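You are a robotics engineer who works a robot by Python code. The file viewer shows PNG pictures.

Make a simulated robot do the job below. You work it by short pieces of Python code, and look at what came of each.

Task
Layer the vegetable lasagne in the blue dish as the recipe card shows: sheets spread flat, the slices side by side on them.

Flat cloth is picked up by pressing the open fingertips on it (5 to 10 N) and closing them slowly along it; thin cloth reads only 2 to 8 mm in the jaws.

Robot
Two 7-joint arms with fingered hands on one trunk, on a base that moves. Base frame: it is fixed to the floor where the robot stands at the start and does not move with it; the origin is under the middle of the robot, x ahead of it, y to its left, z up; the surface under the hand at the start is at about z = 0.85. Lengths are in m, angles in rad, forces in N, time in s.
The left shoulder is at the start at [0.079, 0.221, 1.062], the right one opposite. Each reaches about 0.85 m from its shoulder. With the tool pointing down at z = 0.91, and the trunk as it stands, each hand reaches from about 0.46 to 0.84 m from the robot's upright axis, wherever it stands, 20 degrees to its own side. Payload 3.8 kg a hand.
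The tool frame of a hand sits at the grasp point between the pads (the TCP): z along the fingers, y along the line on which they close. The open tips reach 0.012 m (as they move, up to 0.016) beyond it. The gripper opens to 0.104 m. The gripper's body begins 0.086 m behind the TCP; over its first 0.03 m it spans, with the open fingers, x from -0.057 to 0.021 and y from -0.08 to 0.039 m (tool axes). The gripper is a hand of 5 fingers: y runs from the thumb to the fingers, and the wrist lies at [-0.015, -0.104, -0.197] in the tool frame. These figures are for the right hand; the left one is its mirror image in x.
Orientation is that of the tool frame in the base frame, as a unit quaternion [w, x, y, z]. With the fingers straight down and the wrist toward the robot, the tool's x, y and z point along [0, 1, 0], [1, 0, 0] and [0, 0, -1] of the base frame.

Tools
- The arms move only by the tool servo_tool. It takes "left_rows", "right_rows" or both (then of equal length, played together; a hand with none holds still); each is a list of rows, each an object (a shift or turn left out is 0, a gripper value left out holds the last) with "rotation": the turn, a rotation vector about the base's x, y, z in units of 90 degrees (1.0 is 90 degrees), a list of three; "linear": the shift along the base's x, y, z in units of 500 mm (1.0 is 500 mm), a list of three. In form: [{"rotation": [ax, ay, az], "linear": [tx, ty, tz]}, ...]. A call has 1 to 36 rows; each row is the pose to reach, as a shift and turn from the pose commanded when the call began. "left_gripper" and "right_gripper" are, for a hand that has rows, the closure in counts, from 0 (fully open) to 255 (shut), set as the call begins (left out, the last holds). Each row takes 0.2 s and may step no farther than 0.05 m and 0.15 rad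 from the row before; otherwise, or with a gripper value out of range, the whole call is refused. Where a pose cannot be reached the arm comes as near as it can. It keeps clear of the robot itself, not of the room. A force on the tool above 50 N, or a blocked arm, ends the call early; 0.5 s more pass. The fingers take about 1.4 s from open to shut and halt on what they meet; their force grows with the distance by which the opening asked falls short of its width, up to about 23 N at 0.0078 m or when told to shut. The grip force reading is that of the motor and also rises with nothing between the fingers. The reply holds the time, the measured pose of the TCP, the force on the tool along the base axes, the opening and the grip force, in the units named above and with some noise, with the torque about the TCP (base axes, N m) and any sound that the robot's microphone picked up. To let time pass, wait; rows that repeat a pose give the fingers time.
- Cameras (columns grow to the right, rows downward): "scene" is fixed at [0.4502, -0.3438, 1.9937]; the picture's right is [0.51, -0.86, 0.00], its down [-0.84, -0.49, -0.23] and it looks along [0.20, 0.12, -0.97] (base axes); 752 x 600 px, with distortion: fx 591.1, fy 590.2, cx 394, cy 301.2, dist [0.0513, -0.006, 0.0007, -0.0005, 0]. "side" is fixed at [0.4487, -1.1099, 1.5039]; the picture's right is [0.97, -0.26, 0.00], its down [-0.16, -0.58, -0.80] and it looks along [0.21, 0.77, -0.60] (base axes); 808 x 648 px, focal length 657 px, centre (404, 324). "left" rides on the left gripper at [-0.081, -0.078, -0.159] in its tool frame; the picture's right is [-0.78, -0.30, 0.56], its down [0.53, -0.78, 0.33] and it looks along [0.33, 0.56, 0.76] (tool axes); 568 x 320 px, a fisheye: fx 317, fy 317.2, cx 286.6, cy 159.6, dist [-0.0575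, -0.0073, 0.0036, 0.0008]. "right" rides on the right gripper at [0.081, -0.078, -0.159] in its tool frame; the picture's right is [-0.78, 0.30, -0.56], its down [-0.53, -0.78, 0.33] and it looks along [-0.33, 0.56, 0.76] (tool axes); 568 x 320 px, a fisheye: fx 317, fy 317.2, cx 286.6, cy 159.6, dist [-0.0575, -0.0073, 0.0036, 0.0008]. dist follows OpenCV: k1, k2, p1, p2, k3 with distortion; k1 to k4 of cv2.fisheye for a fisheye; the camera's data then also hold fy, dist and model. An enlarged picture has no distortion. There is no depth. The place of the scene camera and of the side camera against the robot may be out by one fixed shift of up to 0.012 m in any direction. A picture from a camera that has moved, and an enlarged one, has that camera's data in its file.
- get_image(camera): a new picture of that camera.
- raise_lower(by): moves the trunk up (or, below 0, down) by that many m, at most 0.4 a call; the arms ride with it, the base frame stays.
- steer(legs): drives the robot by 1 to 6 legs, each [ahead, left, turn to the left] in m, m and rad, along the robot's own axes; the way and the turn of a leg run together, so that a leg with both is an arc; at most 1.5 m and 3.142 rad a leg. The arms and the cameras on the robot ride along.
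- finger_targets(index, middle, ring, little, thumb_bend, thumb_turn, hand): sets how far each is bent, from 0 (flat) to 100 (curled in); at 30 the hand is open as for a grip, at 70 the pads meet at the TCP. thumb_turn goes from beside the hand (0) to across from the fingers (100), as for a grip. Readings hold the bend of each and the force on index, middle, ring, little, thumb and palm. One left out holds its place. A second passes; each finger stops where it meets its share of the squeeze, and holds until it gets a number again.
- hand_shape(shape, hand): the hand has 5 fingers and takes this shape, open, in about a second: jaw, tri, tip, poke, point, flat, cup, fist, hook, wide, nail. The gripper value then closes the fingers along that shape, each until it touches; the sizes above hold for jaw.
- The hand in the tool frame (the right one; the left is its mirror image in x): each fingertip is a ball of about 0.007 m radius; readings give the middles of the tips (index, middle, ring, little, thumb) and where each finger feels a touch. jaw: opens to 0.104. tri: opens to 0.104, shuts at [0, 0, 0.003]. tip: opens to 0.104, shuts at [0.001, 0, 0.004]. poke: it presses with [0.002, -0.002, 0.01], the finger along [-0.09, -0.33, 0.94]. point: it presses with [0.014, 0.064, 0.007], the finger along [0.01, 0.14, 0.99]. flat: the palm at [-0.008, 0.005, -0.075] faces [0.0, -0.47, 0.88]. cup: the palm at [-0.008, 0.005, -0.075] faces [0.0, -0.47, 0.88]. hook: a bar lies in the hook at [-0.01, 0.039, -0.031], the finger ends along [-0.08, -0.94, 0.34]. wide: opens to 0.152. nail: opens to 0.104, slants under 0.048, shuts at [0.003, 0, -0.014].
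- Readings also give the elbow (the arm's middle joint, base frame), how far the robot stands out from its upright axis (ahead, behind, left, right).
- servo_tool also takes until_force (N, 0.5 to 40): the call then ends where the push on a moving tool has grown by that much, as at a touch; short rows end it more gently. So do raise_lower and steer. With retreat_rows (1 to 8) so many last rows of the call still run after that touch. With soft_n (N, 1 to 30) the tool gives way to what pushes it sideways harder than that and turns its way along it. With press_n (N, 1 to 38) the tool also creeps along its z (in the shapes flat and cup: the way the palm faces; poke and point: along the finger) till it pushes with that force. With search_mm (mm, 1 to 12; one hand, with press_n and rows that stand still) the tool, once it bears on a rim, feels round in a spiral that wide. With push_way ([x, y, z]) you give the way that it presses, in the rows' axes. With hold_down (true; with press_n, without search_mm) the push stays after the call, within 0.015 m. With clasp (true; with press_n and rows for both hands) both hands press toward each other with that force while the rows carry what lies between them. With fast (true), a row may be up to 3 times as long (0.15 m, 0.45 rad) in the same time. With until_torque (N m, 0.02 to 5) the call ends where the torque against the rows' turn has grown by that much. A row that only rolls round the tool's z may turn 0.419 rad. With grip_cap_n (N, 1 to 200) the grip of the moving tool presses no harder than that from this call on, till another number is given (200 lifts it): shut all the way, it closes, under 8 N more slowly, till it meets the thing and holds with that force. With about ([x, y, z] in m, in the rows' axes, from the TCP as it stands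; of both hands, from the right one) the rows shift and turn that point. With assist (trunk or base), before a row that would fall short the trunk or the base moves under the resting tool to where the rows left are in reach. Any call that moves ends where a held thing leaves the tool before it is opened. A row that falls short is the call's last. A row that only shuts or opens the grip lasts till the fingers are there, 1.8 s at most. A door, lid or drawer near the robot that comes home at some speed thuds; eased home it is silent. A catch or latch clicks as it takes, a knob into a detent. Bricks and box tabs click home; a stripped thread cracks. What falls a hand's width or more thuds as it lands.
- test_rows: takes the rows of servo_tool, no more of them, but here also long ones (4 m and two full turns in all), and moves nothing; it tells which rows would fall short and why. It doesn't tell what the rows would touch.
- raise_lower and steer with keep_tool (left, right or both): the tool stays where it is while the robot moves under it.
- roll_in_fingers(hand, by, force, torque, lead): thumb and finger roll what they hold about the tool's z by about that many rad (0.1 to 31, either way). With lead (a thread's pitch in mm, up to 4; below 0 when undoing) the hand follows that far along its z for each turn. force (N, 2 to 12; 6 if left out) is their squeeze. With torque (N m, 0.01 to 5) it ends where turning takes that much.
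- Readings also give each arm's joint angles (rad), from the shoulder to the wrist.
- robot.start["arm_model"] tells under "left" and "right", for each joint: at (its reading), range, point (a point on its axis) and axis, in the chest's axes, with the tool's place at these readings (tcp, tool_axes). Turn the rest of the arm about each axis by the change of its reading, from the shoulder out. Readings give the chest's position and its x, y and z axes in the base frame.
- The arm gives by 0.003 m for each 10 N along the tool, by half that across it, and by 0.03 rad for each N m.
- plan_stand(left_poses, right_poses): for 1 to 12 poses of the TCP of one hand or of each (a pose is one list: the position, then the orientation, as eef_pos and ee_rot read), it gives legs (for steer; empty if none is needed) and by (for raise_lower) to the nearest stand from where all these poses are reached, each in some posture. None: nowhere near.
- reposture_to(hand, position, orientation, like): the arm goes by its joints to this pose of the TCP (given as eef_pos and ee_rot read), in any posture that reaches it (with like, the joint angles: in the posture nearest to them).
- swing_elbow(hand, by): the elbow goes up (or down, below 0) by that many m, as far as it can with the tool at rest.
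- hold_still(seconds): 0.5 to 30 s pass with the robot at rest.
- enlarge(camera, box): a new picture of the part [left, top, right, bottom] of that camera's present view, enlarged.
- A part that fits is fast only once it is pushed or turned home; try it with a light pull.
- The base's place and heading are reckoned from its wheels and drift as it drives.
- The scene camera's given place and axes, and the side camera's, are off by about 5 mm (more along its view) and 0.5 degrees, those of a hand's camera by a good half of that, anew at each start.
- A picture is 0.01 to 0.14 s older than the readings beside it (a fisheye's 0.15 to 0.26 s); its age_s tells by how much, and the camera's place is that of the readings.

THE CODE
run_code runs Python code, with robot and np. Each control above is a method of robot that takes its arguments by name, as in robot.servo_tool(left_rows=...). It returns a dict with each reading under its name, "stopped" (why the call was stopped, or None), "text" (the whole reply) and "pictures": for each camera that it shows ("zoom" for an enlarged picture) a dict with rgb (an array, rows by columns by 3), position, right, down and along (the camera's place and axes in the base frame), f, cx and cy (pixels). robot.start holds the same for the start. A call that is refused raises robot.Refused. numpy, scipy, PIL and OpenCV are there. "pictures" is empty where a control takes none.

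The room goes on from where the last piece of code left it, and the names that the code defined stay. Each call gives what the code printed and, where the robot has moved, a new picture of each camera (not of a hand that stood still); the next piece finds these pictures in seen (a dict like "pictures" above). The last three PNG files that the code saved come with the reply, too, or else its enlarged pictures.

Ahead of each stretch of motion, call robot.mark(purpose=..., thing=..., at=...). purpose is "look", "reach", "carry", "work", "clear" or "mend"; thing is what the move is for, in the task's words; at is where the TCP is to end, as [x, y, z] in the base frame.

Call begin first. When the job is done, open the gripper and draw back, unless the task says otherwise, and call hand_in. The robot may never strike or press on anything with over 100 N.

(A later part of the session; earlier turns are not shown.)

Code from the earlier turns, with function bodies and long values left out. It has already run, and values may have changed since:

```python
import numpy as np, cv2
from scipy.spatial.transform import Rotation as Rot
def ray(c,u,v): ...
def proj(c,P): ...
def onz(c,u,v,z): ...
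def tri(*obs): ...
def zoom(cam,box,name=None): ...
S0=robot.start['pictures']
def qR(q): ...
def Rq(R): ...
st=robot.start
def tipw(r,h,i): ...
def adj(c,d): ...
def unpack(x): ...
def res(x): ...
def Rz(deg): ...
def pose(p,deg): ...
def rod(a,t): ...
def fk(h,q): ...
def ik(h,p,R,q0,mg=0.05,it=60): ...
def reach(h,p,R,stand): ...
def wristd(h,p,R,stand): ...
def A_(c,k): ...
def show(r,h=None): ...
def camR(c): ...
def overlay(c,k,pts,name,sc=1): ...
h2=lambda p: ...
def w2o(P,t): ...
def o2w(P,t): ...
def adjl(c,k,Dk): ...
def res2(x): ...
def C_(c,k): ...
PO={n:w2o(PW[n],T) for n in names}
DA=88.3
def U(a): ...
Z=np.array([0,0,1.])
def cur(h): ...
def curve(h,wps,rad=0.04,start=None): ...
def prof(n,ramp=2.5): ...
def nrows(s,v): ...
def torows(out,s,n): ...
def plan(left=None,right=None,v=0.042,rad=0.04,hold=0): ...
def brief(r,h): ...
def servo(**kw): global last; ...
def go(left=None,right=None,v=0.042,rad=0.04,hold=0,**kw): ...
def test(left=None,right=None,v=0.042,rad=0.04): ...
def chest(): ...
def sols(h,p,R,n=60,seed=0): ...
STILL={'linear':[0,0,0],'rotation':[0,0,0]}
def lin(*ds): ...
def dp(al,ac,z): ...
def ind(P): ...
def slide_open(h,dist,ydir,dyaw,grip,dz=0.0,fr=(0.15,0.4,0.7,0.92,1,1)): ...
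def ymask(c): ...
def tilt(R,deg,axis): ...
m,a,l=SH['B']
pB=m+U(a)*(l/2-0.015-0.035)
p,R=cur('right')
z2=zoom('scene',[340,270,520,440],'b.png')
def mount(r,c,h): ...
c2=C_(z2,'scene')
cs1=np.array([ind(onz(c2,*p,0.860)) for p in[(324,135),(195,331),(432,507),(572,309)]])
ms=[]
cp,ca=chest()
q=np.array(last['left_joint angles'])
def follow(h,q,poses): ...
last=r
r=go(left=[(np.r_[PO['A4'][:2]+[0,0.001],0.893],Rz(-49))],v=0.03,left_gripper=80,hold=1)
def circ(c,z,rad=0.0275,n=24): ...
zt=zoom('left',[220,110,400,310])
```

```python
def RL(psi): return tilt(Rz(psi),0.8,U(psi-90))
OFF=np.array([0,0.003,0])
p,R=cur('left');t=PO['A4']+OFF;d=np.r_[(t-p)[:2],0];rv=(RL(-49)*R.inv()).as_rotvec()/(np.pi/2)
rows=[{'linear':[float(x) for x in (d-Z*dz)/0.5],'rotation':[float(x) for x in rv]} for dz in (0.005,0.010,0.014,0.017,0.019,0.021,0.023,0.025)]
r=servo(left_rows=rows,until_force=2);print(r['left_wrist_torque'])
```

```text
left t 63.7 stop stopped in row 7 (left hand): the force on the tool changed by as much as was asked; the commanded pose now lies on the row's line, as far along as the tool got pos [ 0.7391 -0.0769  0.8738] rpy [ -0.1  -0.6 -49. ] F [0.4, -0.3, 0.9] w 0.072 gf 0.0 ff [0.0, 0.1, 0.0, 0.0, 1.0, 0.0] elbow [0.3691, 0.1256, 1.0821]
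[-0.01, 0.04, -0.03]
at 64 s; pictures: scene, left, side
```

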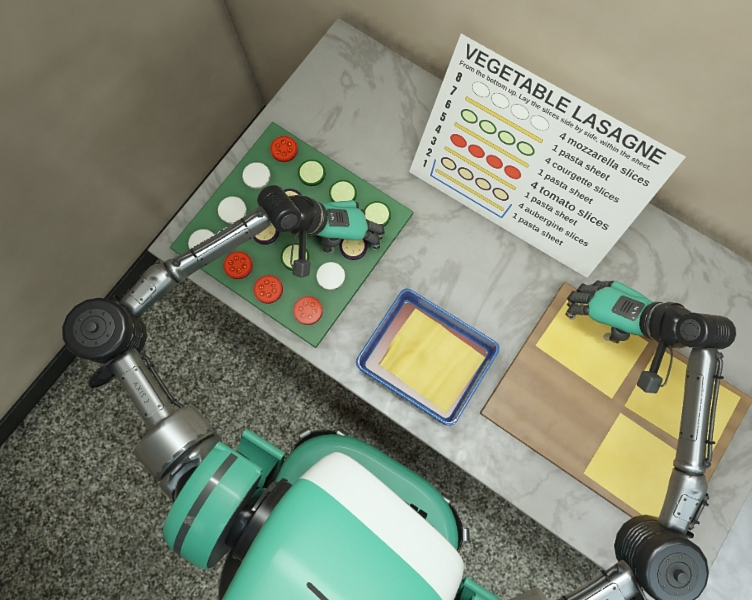

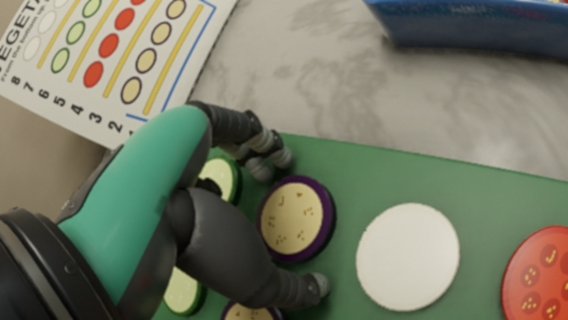

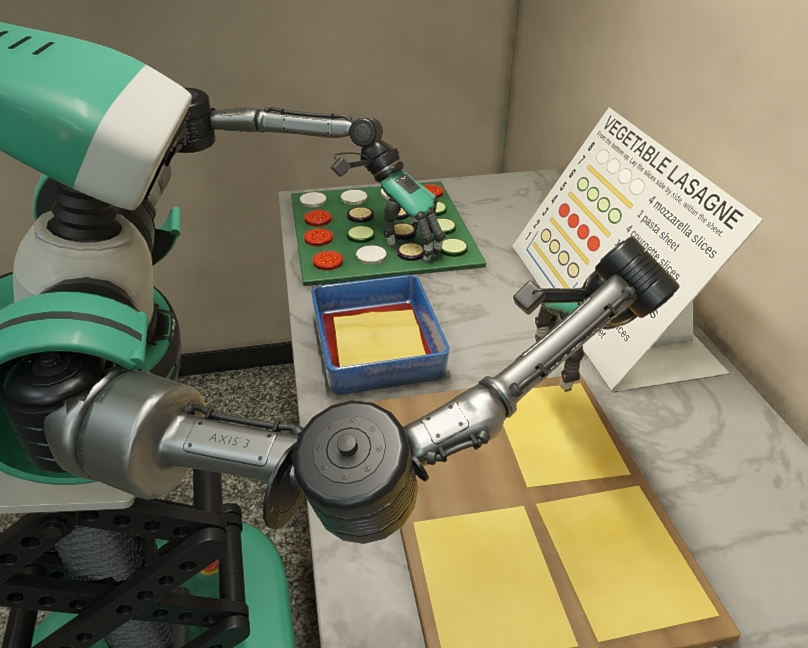

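```python
rows=[{'linear':[0,0,0.0003/0.5],'rotation':[float(x) for x in -U(-139)*0.6/90]}]*4
r=servo(left_rows=rows,left_gripper=255,grip_cap_n=6);print(r['left_fingertips'])
zt=zoom('left',[220,110,400,310],'a.png');z3=zoom('side',[370,205,470,285],'b.png')
```

```text
left t 65.0 stop None pos [ 0.7396 -0.0767  0.8743] rpy [  0.1  -0.1 -49. ] F [-0.3, -0.4, 1.1] w 0.0495 gf 6.2 ff [1.2, 0.4, 0.0, 0.1, 1.2, 0.1] elbow [0.3716, 0.1226, 1.0819]
[[-0.01, 0.0295, 0.004], [0.0093, 0.0307, 0.0036], [0.0257, -0.0086, -0.0546], [0.0358, -0.0077, -0.062], [0.0001, -0.0346, 0.0027]]
at 65 s; pictures: scene, left, side, a.png, b.png
```

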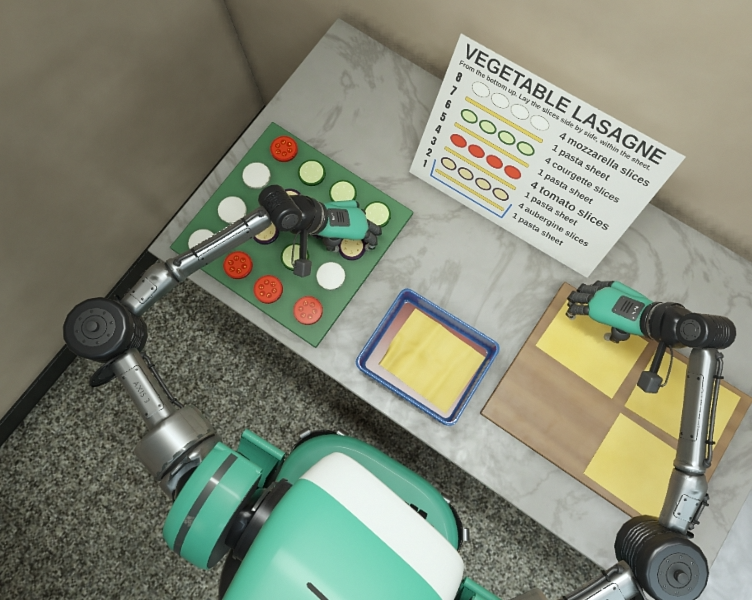

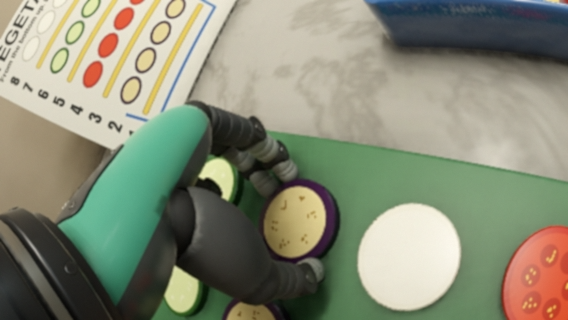

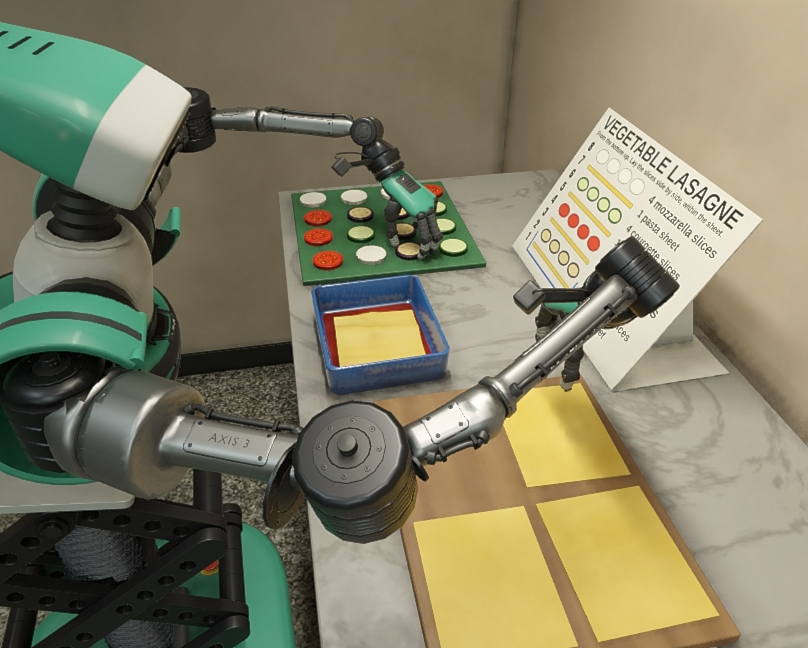

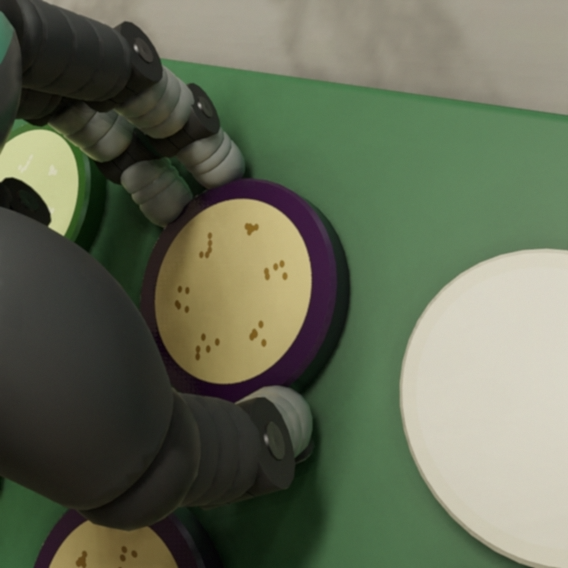

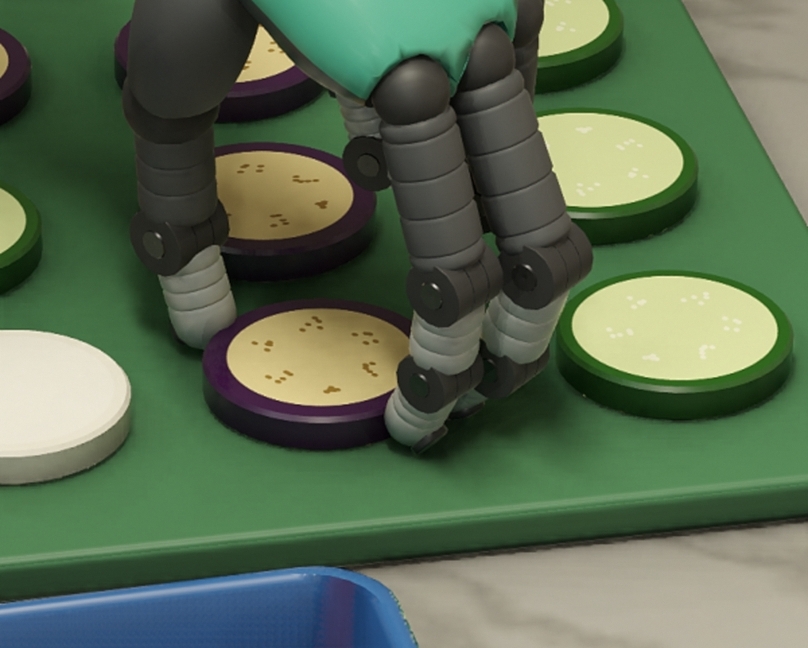

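```python
SC=np.array([-0.004,0.0])
SLOT={'FR':(-0.036,0.031),'NL':(0.036,-0.031),'FL':(0.036,0.031),'NR':(-0.036,-0.031)}
robot.mark(purpose='carry',thing='the first aubergine slice',at=[float(x) for x in dp(SC[0]-0.036,0.031,0.87)])
r=servo(left_rows=lin(Z*0.003,Z*0.009,Z*0.018,Z*0.024));print(r['left_fingertips'])
zt=zoom('left',[220,110,400,310],'a.png');z3=zoom('side',[370,195,470,275],'b.png')
```

```text
left t 66.3 stop None pos [ 0.7417 -0.077   0.8992] rpy [  0.1  -0.1 -49. ] F [-0.2, 0.0, -0.2] w 0.0463 gf 6.0 ff [2.6, 2.9, 0.0, 0.0, 5.4, 0.0] elbow [0.3753, 0.1229, 1.0839]
[[-0.0076, 0.0304, 0.0048], [0.0081, 0.0287, 0.0041], [0.025, -0.006, -0.0639], [0.036, -0.007, -0.0703], [-0.0013, -0.0326, 0.003]]
at 66 s; pictures: scene, left, side, a.png, b.png
```

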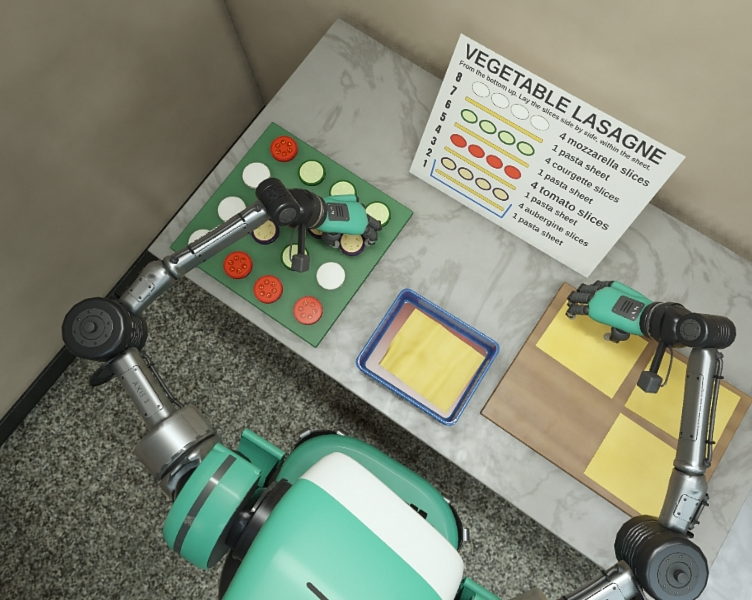

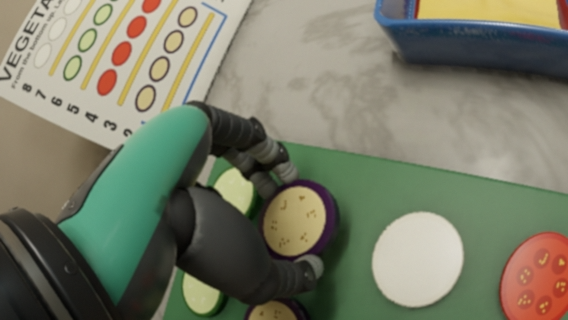

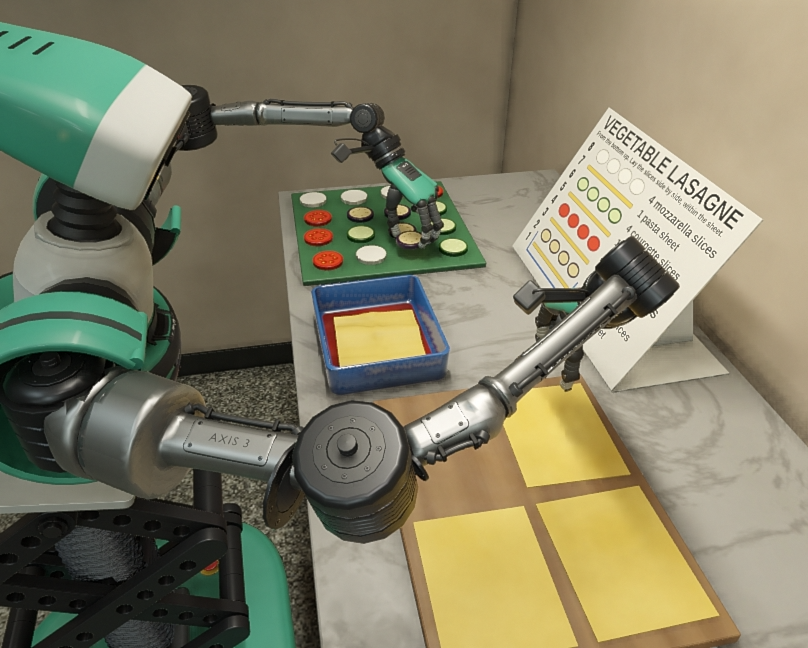

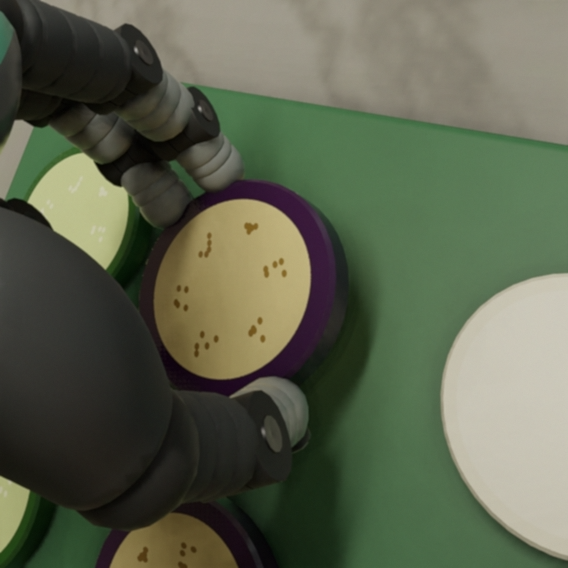

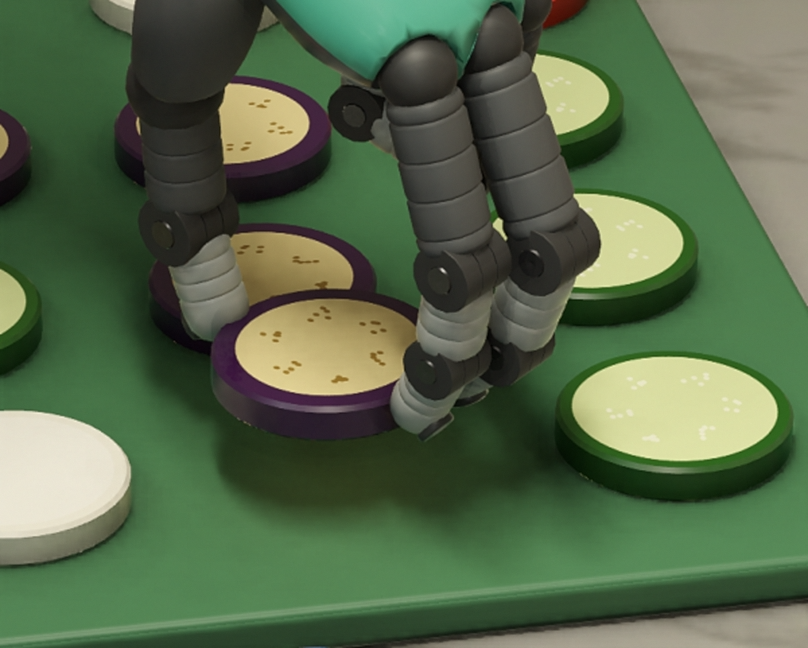

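```python
PSI=-47
def RL(psi): return tilt(Rz(psi),0.3,U(psi-90))
def touch(h,target,R,zlow,f=1.5,step=0.003):
    p,Rc=cur(h);d=np.r_[(np.array(target)-p)[:2],0];rv=(R*Rc.inv()).as_rotvec()/(np.pi/2)
    n=max(2,int(np.ceil((p[2]-zlow)/step)))
    rows=[{'linear':[float(x) for x in (d-Z*(p[2]-zlow)*i/n)/0.5],'rotation':[float(x) for x in rv]} for i in range(1,n+1)]
    return servo(**{h+'_rows':rows},until_force=f)
def slotp(s,z): return dp(SC[0]+SLOT[s][0],SC[1]+SLOT[s][1],z)
def carry(s,zt,zc=0.95,psi=None):
    psi=PSI if psi is None else psi
    p,R=cur('left');t=slotp(s,zt+0.007)
    return go(left=[(np.r_[p[:2],zc],R),(np.r_[t[:2],zc],RL(psi)),(t,RL(psi))],v=0.04,rad=0.035)
test(left=[(cur('left')[0]+Z*0.05,RL(-49)),(slotp('FR',0.95),RL(PSI)),(slotp('FR',0.868),RL(PSI)),(slotp('NL',0.868),RL(PSI)),(slotp('NR',0.868),RL(PSI)),(slotp('NL',0.95),RL(PSI))])
r=carry('FR',0.869)
assert r['stopped'] is None
r=touch('left',slotp('FR',0),RL(PSI),0.865);print(r['left_fingertips'])
zt=zoom('left',[200,90,420,310],'a.png');z3=zoom('side',[300,250,470,390],'b.png')
```

```text
every row is in reach
left fingertips at the last pose, as now bent (base frame): [[0.606, -0.312, 0.946], [0.618, -0.299, 0.946], [0.606, -0.262, 1.014], [0.613, -0.254, 1.02], [0.568, -0.261, 0.947]]
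left t 69.6 stop None pos [ 0.6507 -0.3582  0.8757] rpy [  0.   -0.5 -47.4] F [0.2, 0.7, 0.7] w 0.0461 gf 5.7 ff [2.4, 2.6, 0.0, 0.0, 5.0, 0.1] elbow [0.483, 0.0363, 1.1244]
left t 71.1 stop stopped in row 4 (left hand): the force on the tool changed by as much as was asked; the commanded pose now lies on the row's line, as far along as the tool got pos [ 0.6517 -0.3596  0.8695] rpy [ -0.2  -0.5 -47. ] F [1.4, 0.6, 1.4] w 0.0444 gf 6.1 ff [2.7, 3.0, 0.0, 0.0, 5.1, 0.1] elbow [0.486, 0.0342, 1.1223]
[[-0.0085, 0.0278, 0.0037], [0.0092, 0.028, 0.0036], [0.025, -0.0043, -0.0645], [0.0373, -0.0058, -0.0705], [0.0, -0.0297, 0.001]]
at 71 s; pictures: scene, left, side, a.png, b.png
```

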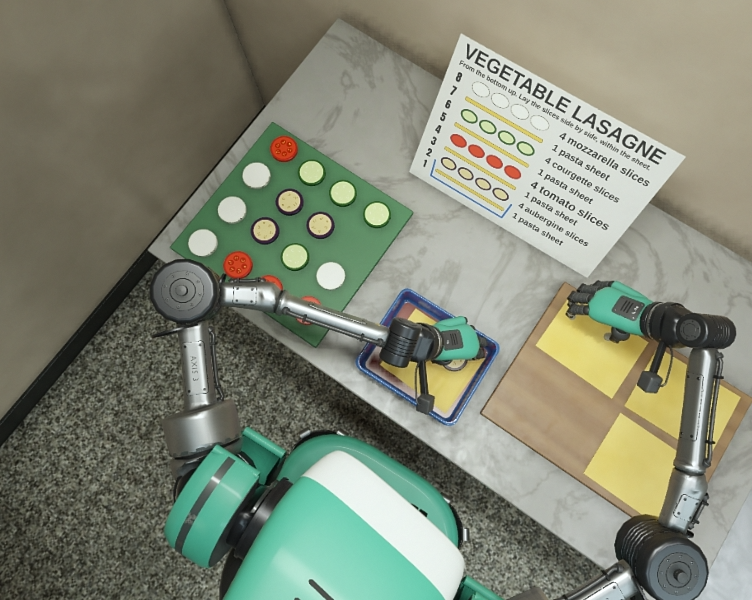

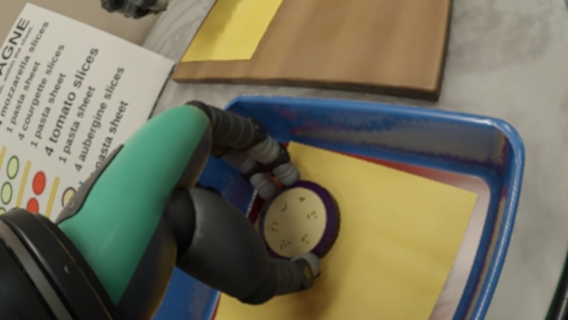

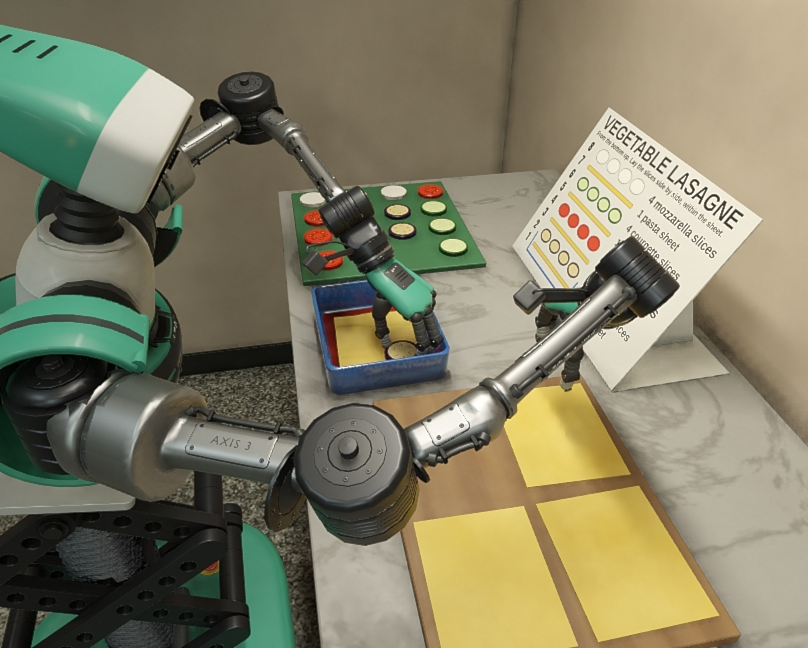

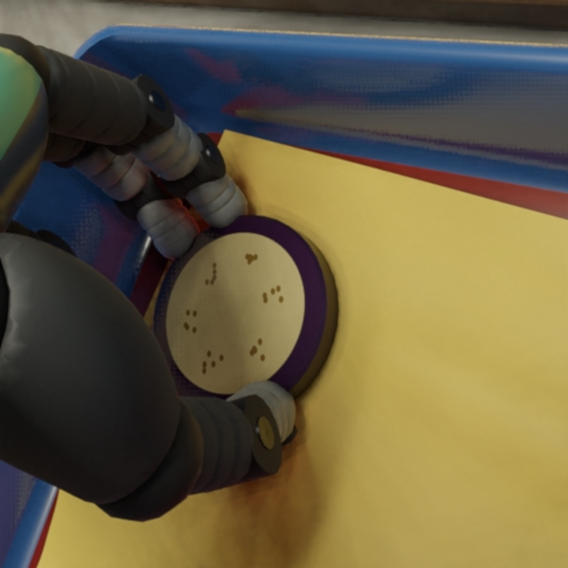

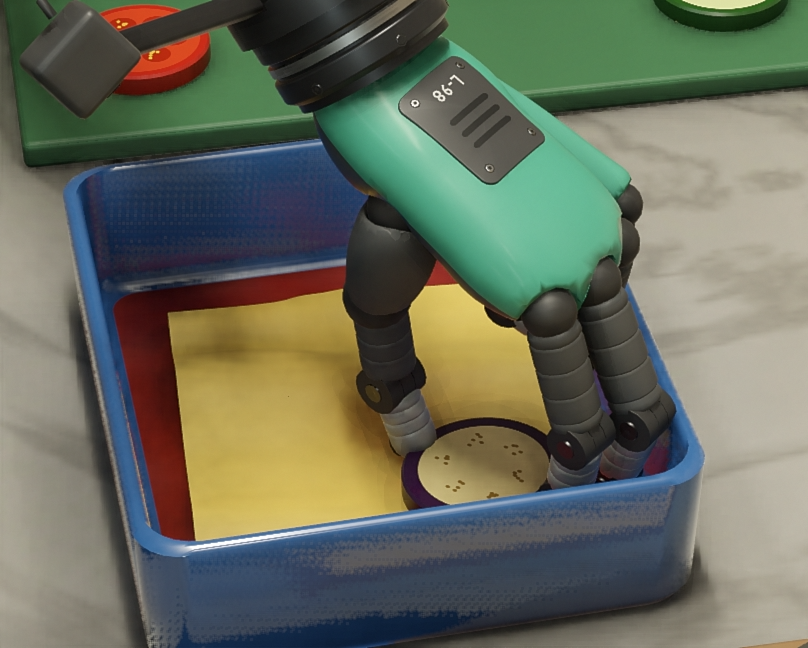

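```python
def release(g=100):
    return servo(left_rows=lin(Z*0.0005,Z*0.001,Z*0.004),left_gripper=g)
def reach_slice(k,psi=-49,zc=0.945,name=None):
    p,R=cur('left');t=PO[k]+OFF
    robot.mark(purpose='reach',thing=name or k,at=[float(t[0]),float(t[1]),0.874])
    return go(left=[(np.r_[p[:2],zc],R),(np.r_[t[:2],zc-0.01],RL(psi)),(np.r_[t[:2],0.886],RL(psi))],v=0.04,rad=0.035)
robot.mark(purpose='clear',thing='the first aubergine slice',at=[float(x) for x in slotp('FR',0.875)])
r=release();print(r['left_fingertips'])
r=reach_slice('A3',name='the second aubergine slice')
zt=zoom('left',[220,110,400,310]);overlay(zt,'left',[tipw(last,'left',i) for i in (0,1,4)]+[PO['A3']+OFF]+circ(PO['A3']+OFF,0.872),'a.png',2)
z2=zoom('scene',[340,270,520,440],'b.png')
```

```text
left t 73.6 stop None pos [ 0.6518 -0.36    0.8732] rpy [  0.1  -0.4 -47.2] F [-2.0, -0.2, 0.0] w 0.0624 gf 0.1 ff [0.0, 2.0, 0.0, 0.0, 0.0, 0.1] elbow [0.486, 0.0342, 1.1223]
[[-0.0086, 0.0384, 0.0037], [0.0079, 0.04, 0.0043], [0.0244, -0.0066, -0.0551], [0.0358, -0.0093, -0.0623], [0.0006, -0.0386, 0.0032]]
left t 76.9 stop None pos [0.7452 0.004  0.8862] rpy [ -0.1  -0.1 -48.7] F [-0.3, 0.5, 0.4] w 0.0616 gf 0.0 ff [0.1, 0.0, 0.0, 0.0, 0.0, 0.0] elbow [0.3612, 0.1286, 1.0749]
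at 77 s; pictures: scene, left, side, a.png, b.png
```

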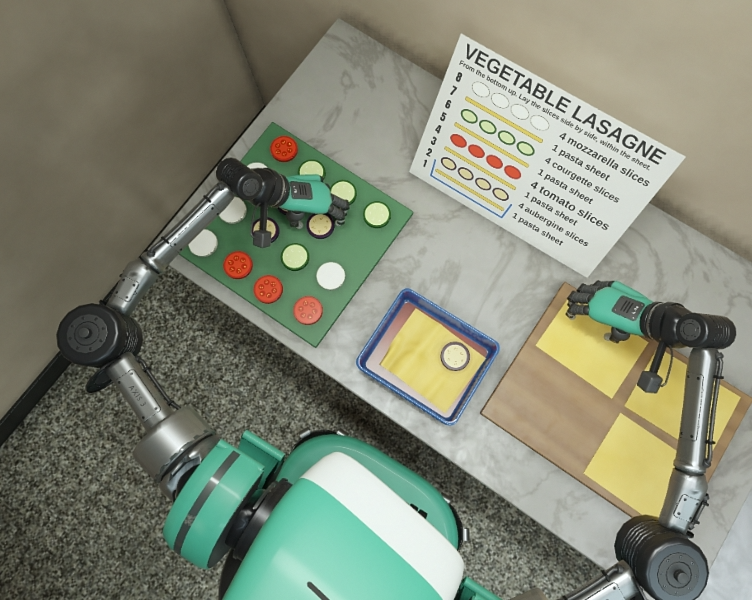

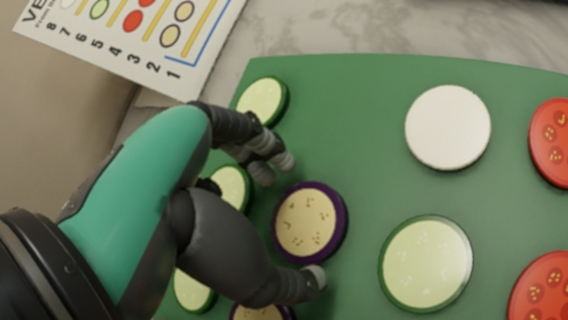

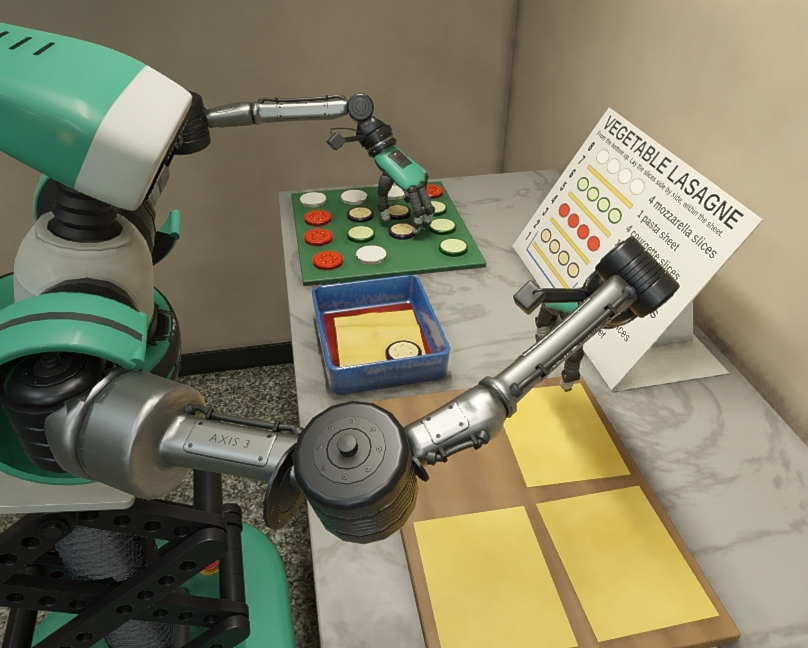

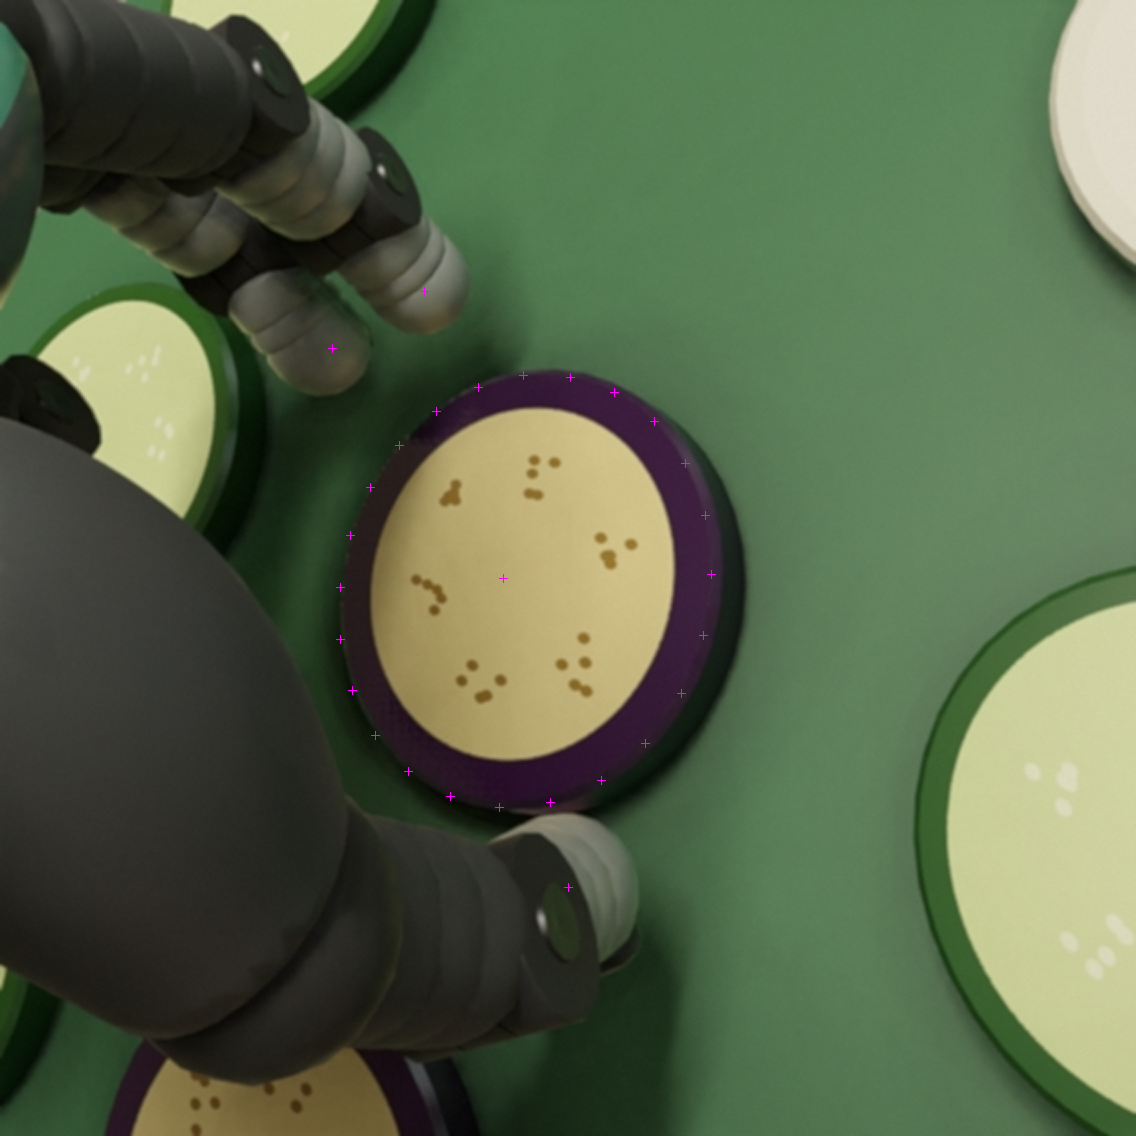

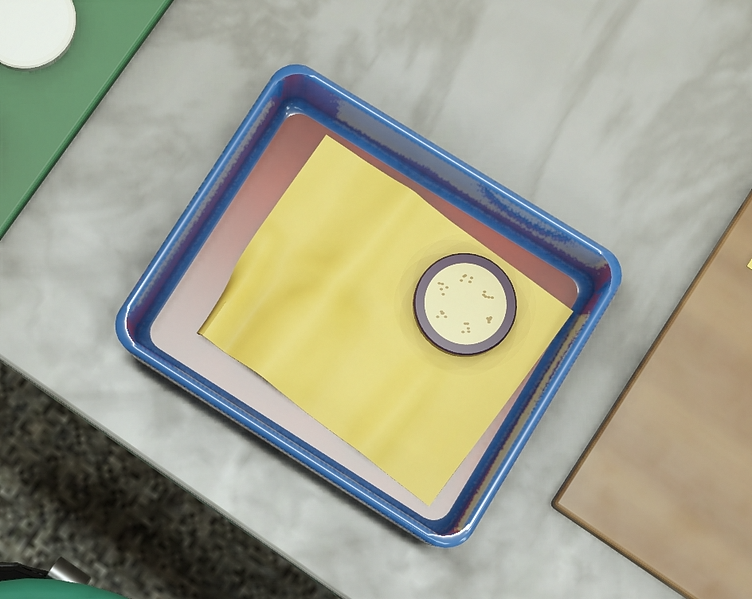

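```python
c2=C_(z2,'scene');print('placed',ind(onz(c2,466,302,0.868)))
def grasp(k,psi=-49):
    t=PO[k]+OFF;p,Rc=cur('left');d=np.r_[(t-p)[:2],0];rv=(RL(psi)*Rc.inv()).as_rotvec()/(np.pi/2)
    zs=[z for z in (0.881,0.877,0.8745,0.8725,0.8705) if z<p[2]-0.001]
    rows=[{'linear':[float(x) for x in (d-Z*(p[2]-z))/0.5],'rotation':[float(x) for x in rv]} for z in zs]
    r=servo(left_rows=rows,until_force=1.5,left_gripper=82)
    assert 0.871<r['left_eef_pos'][2]<0.8768,'height'
    r=servo(left_rows=[STILL],left_gripper=255,grip_cap_n=6);print(r['left_fingertips'])
    assert 0.043<r['left_grip_width']<0.058,'width'
    return r
r=grasp('A3')
```

```text
placed [-0.0424  0.0322  0.868 ]
left t 78.4 stop stopped in row 5 (left hand): the force on the tool changed by as much as was asked; the commanded pose now lies on the row's line, as far along as the tool got pos [0.7458 0.0041 0.8741] rpy [ -0.1  -0.1 -48.7] F [-0.1, 0.6, 0.3] w 0.0687 gf 0.2 ff [0.0, 0.0, 0.0, 0.1, 0.0, 0.1] elbow [0.3635, 0.1293, 1.0717]
left t 79.8 stop None pos [0.7446 0.0038 0.8739] rpy [ -0.1  -0.1 -48.7] F [0.8, -0.4, -0.5] w 0.0483 gf 6.1 ff [2.2, 1.7, 0.0, 0.1, 4.1, 0.0] elbow [0.3635, 0.1293, 1.0717]
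[[-0.0097, 0.0299, 0.004], [0.0088, 0.0302, 0.0035], [0.0243, -0.0071, -0.0567], [0.0358, -0.008, -0.0632], [-0.0004, -0.0331, 0.0037]]
at 80 s; pictures: scene, left, side
```

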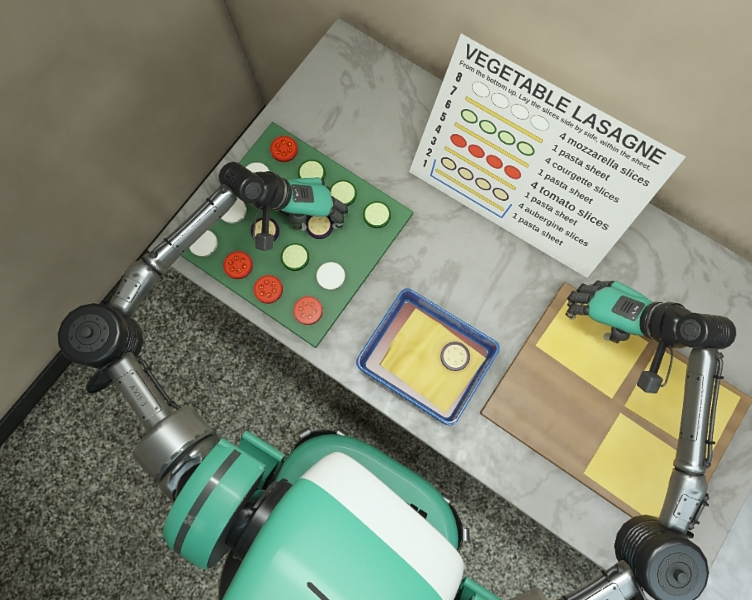

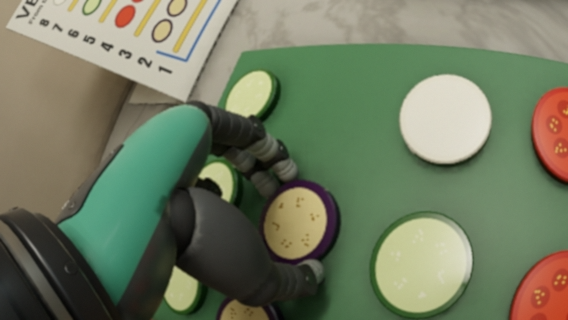

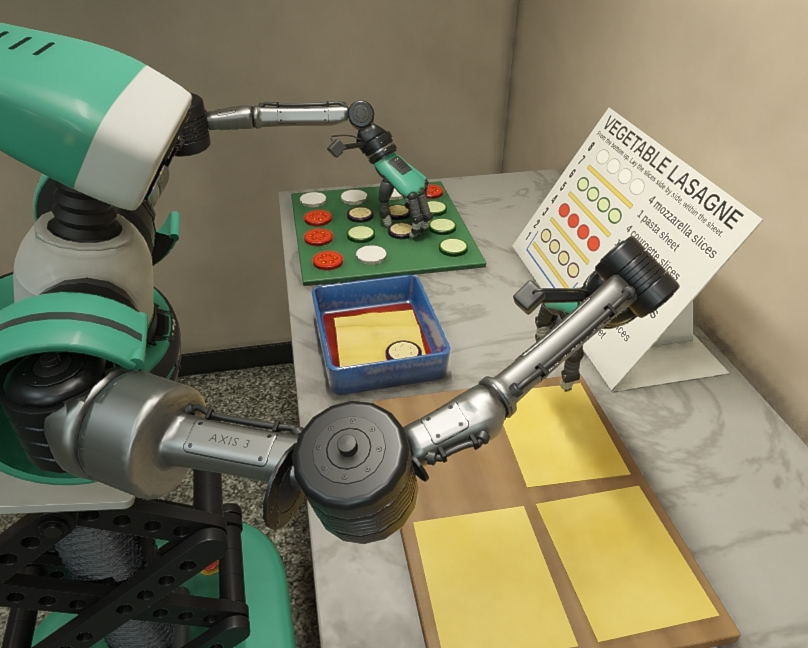

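```python
SC=np.array([0.,0.])
SLOT={'FR':(-0.040,0.031),'NL':(0.033,-0.028),'FL':(0.029,0.034),'NR':(-0.037,-0.032)}
def place(s,zt,name,psi=None,zc=0.95):
    psi=PSI if psi is None else psi
    robot.mark(purpose='carry',thing=name,at=[float(x) for x in slotp(s,zt)])
    r=carry(s,zt,zc,psi)
    assert r['stopped'] is None and r['left_grip_width']>0.04
    r=touch('left',slotp(s,0),RL(psi),zt-0.005)
    return r
def letgo(name,g=100):
    robot.mark(purpose='clear',thing=name,at=[float(x) for x in cur('left')[0]+Z*0.004]);return release(g)
r=place('NL',0.869,'the second aubergine slice')
assert r['left_eef_pos'][2]<0.874
letgo('the second aubergine slice')
r=reach_slice('A2',name='the third aubergine slice')
zt=zoom('left',[220,110,400,310]);overlay(zt,'left',[tipw(last,'left',i) for i in (0,1,4)]+[PO['A2']+OFF]+circ(PO['A2']+OFF,0.872),'a.png',1)
z2=zoom('scene',[340,270,520,440],'b.png')
```

```text
left t 83.0 stop None pos [ 0.5959 -0.2833  0.8741] rpy [  0.3  -0.5 -47.4] F [-0.2, -0.9, 0.4] w 0.0468 gf 6.5 ff [2.9, 2.3, 0.0, 0.1, 5.3, 0.1] elbow [0.4073, 0.1048, 1.0886]
left t 84.6 stop stopped in row 4 (left hand): the force on the tool changed by as much as was asked; the commanded pose now lies on the row's line, as far along as the tool got pos [ 0.5962 -0.2858  0.8699] rpy [ -0.3  -0.2 -47.1] F [0.0, -0.8, 1.4] w 0.0423 gf 5.8 ff [2.9, 3.2, 0.1, 0.1, 5.3, 0.0] elbow [0.4094, 0.1045, 1.0849]
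left t 86.5 stop None pos [ 0.5968 -0.2845  0.8739] rpy [ -0.3  -0.2 -47.1] F [0.1, 0.1, -0.1] w 0.065 gf 0.1 ff [0.0, 0.0, 0.0, 0.0, 0.0, 0.1] elbow [0.4076, 0.108, 1.0865]
left t 89.9 stop None pos [0.6761 0.0927 0.8835] rpy [  0.1  -0.4 -48.6] F [-0.1, 0.1, -0.6] w 0.065 gf 0.0 ff [0.1, 0.0, 0.0, 0.1, 0.0, 0.0] elbow [0.2916, 0.1426, 1.0687]
at 90 s; pictures: scene, left, side, a.png, b.png
```

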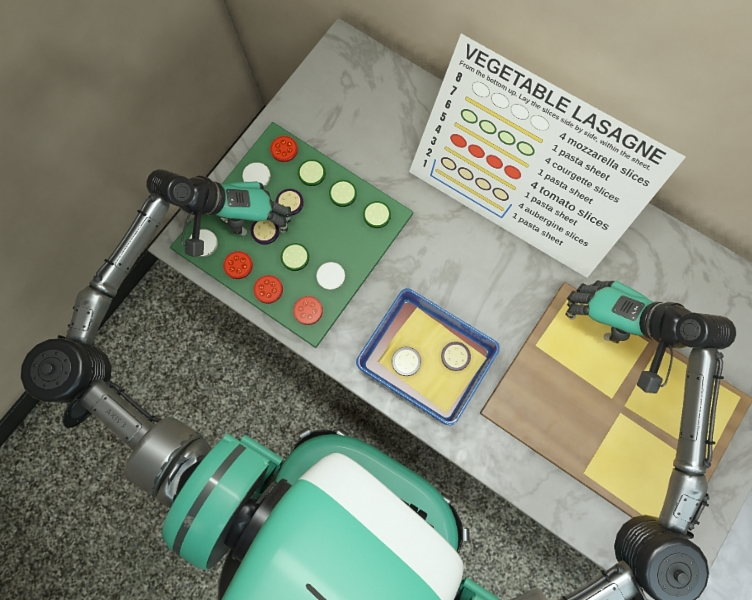

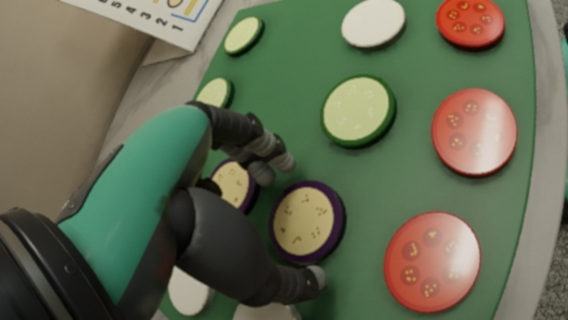

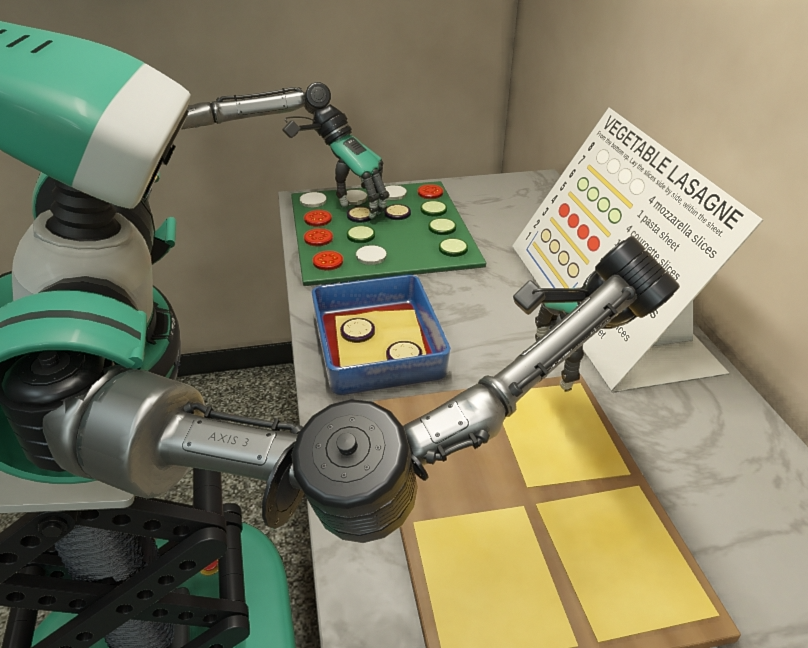

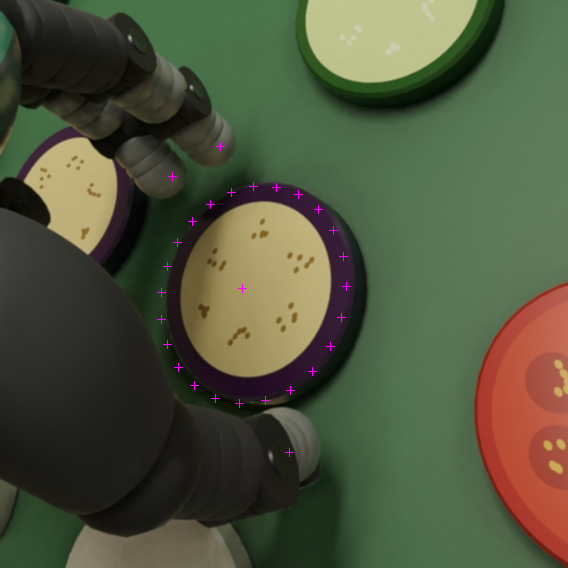

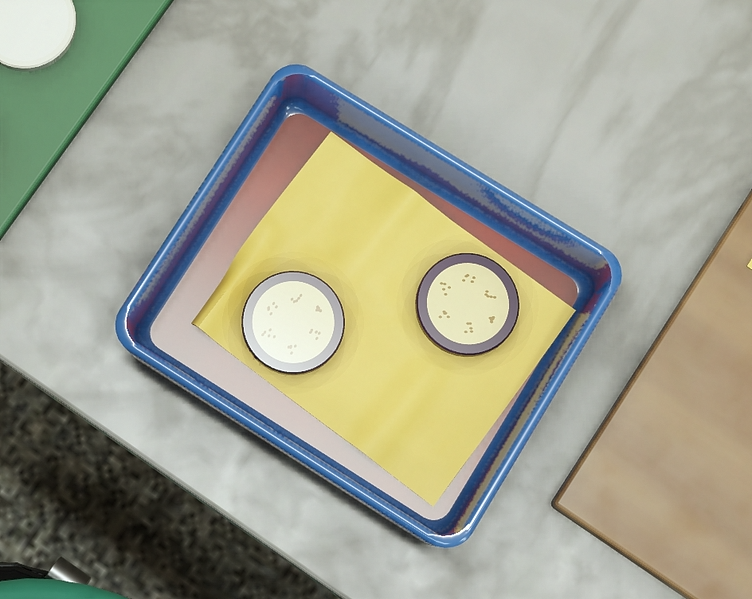

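```python
c2=C_(z2,'scene');print('placed',ind(onz(c2,468,302,0.868)),ind(onz(c2,293,321,0.868)))
print(np.array([ind(onz(c2,*p,0.860)) for p in[(331,132),(192,323),(433,507),(575,311)]]))
SLOT.update(FL=(0.027,0.036),NR=(-0.038,-0.032))
grasp('A2')
r=place('FL',0.869,'the third aubergine slice',psi=-52)
assert r['left_eef_pos'][2]<0.874
letgo('the third aubergine slice')
r=reach_slice('A1',name='the fourth aubergine slice')
zt=zoom('left',[220,110,400,310]);overlay(zt,'left',[tipw(last,'left',i) for i in (0,1,4)]+[PO['A1']+OFF]+circ(PO['A1']+OFF,0.872),'a.png',1)
z2=zoom('scene',[340,270,520,440],'b.png')
```

```text
placed [-0.0433  0.0328  0.868 ] [ 0.0308 -0.0265  0.868 ]
[[ 0.0694  0.0748  0.86  ]
 [ 0.0769 -0.0557  0.86  ]
 [-0.0842 -0.0696  0.86  ]
 [-0.095   0.0612  0.86  ]]
left t 91.7 stop stopped in row 5 (left hand): the force on the tool changed by as much as was asked; the commanded pose now lies on the row's line, as far along as the tool got pos [0.6807 0.0894 0.8742] rpy [  0.1  -0.4 -49.1] F [-0.5, 0.8, 1.5] w 0.0637 gf 6.3 ff [0.1, 0.1, 0.0, 0.0, 1.8, 0.1] elbow [0.2926, 0.1455, 1.0674]
left t 93.5 stop None pos [0.679  0.0913 0.8741] rpy [  0.1  -0.4 -49.1] F [0.7, 0.6, 3.0] w 0.0461 gf 6.2 ff [2.1, 3.3, 0.0, 0.0, 8.0, 0.1] elbow [0.2946, 0.1431, 1.0645]
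[[-0.0087, 0.0292, 0.0043], [0.0085, 0.0287, 0.0038], [0.0248, -0.0072, -0.0609], [0.0361, -0.0086, -0.0673], [-0.0008, -0.033, 0.0029]]
left t 97.6 stop None pos [ 0.6603 -0.2952  0.8769] rpy [ -0.2  -0.2 -52.2] F [-1.0, 0.2, 0.0] w 0.045 gf 6.0 ff [2.2, 3.4, 0.1, 0.0, 5.2, 0.0] elbow [0.4459, 0.0844, 1.0677]
left t 98.8 stop stopped in row 4 (left hand): the force on the tool changed by as much as was asked; the commanded pose now lies on the row's line, as far along as the tool got pos [ 0.6593 -0.2906  0.8726] rpy [  0.5  -0.4 -51.8] F [-1.0, 0.3, 0.2] w 0.045 gf 6.3 ff [2.3, 3.6, 0.0, 0.0, 5.2, 0.1] elbow [0.4394, 0.0845, 1.0662]
left t 100.8 stop None pos [ 0.6603 -0.2894  0.8771] rpy [  0.7  -0.2 -51.9] F [-2.5, -0.4, -1.1] w 0.066 gf 0.0 ff [0.0, 2.5, 0.0, 0.0, 0.0, 0.0] elbow [0.4403, 0.0828, 1.0675]
left t 104.1 stop None pos [0.7525 0.0814 0.8844] rpy [ -0.4  -0.5 -49.2] F [0.5, 0.0, 0.7] w 0.0649 gf 0.1 ff [0.0, 0.0, 0.0, 0.0, 0.0, 0.1] elbow [0.3708, 0.1249, 1.0612]
at 104 s; pictures: scene, left, side, a.png, b.png
```

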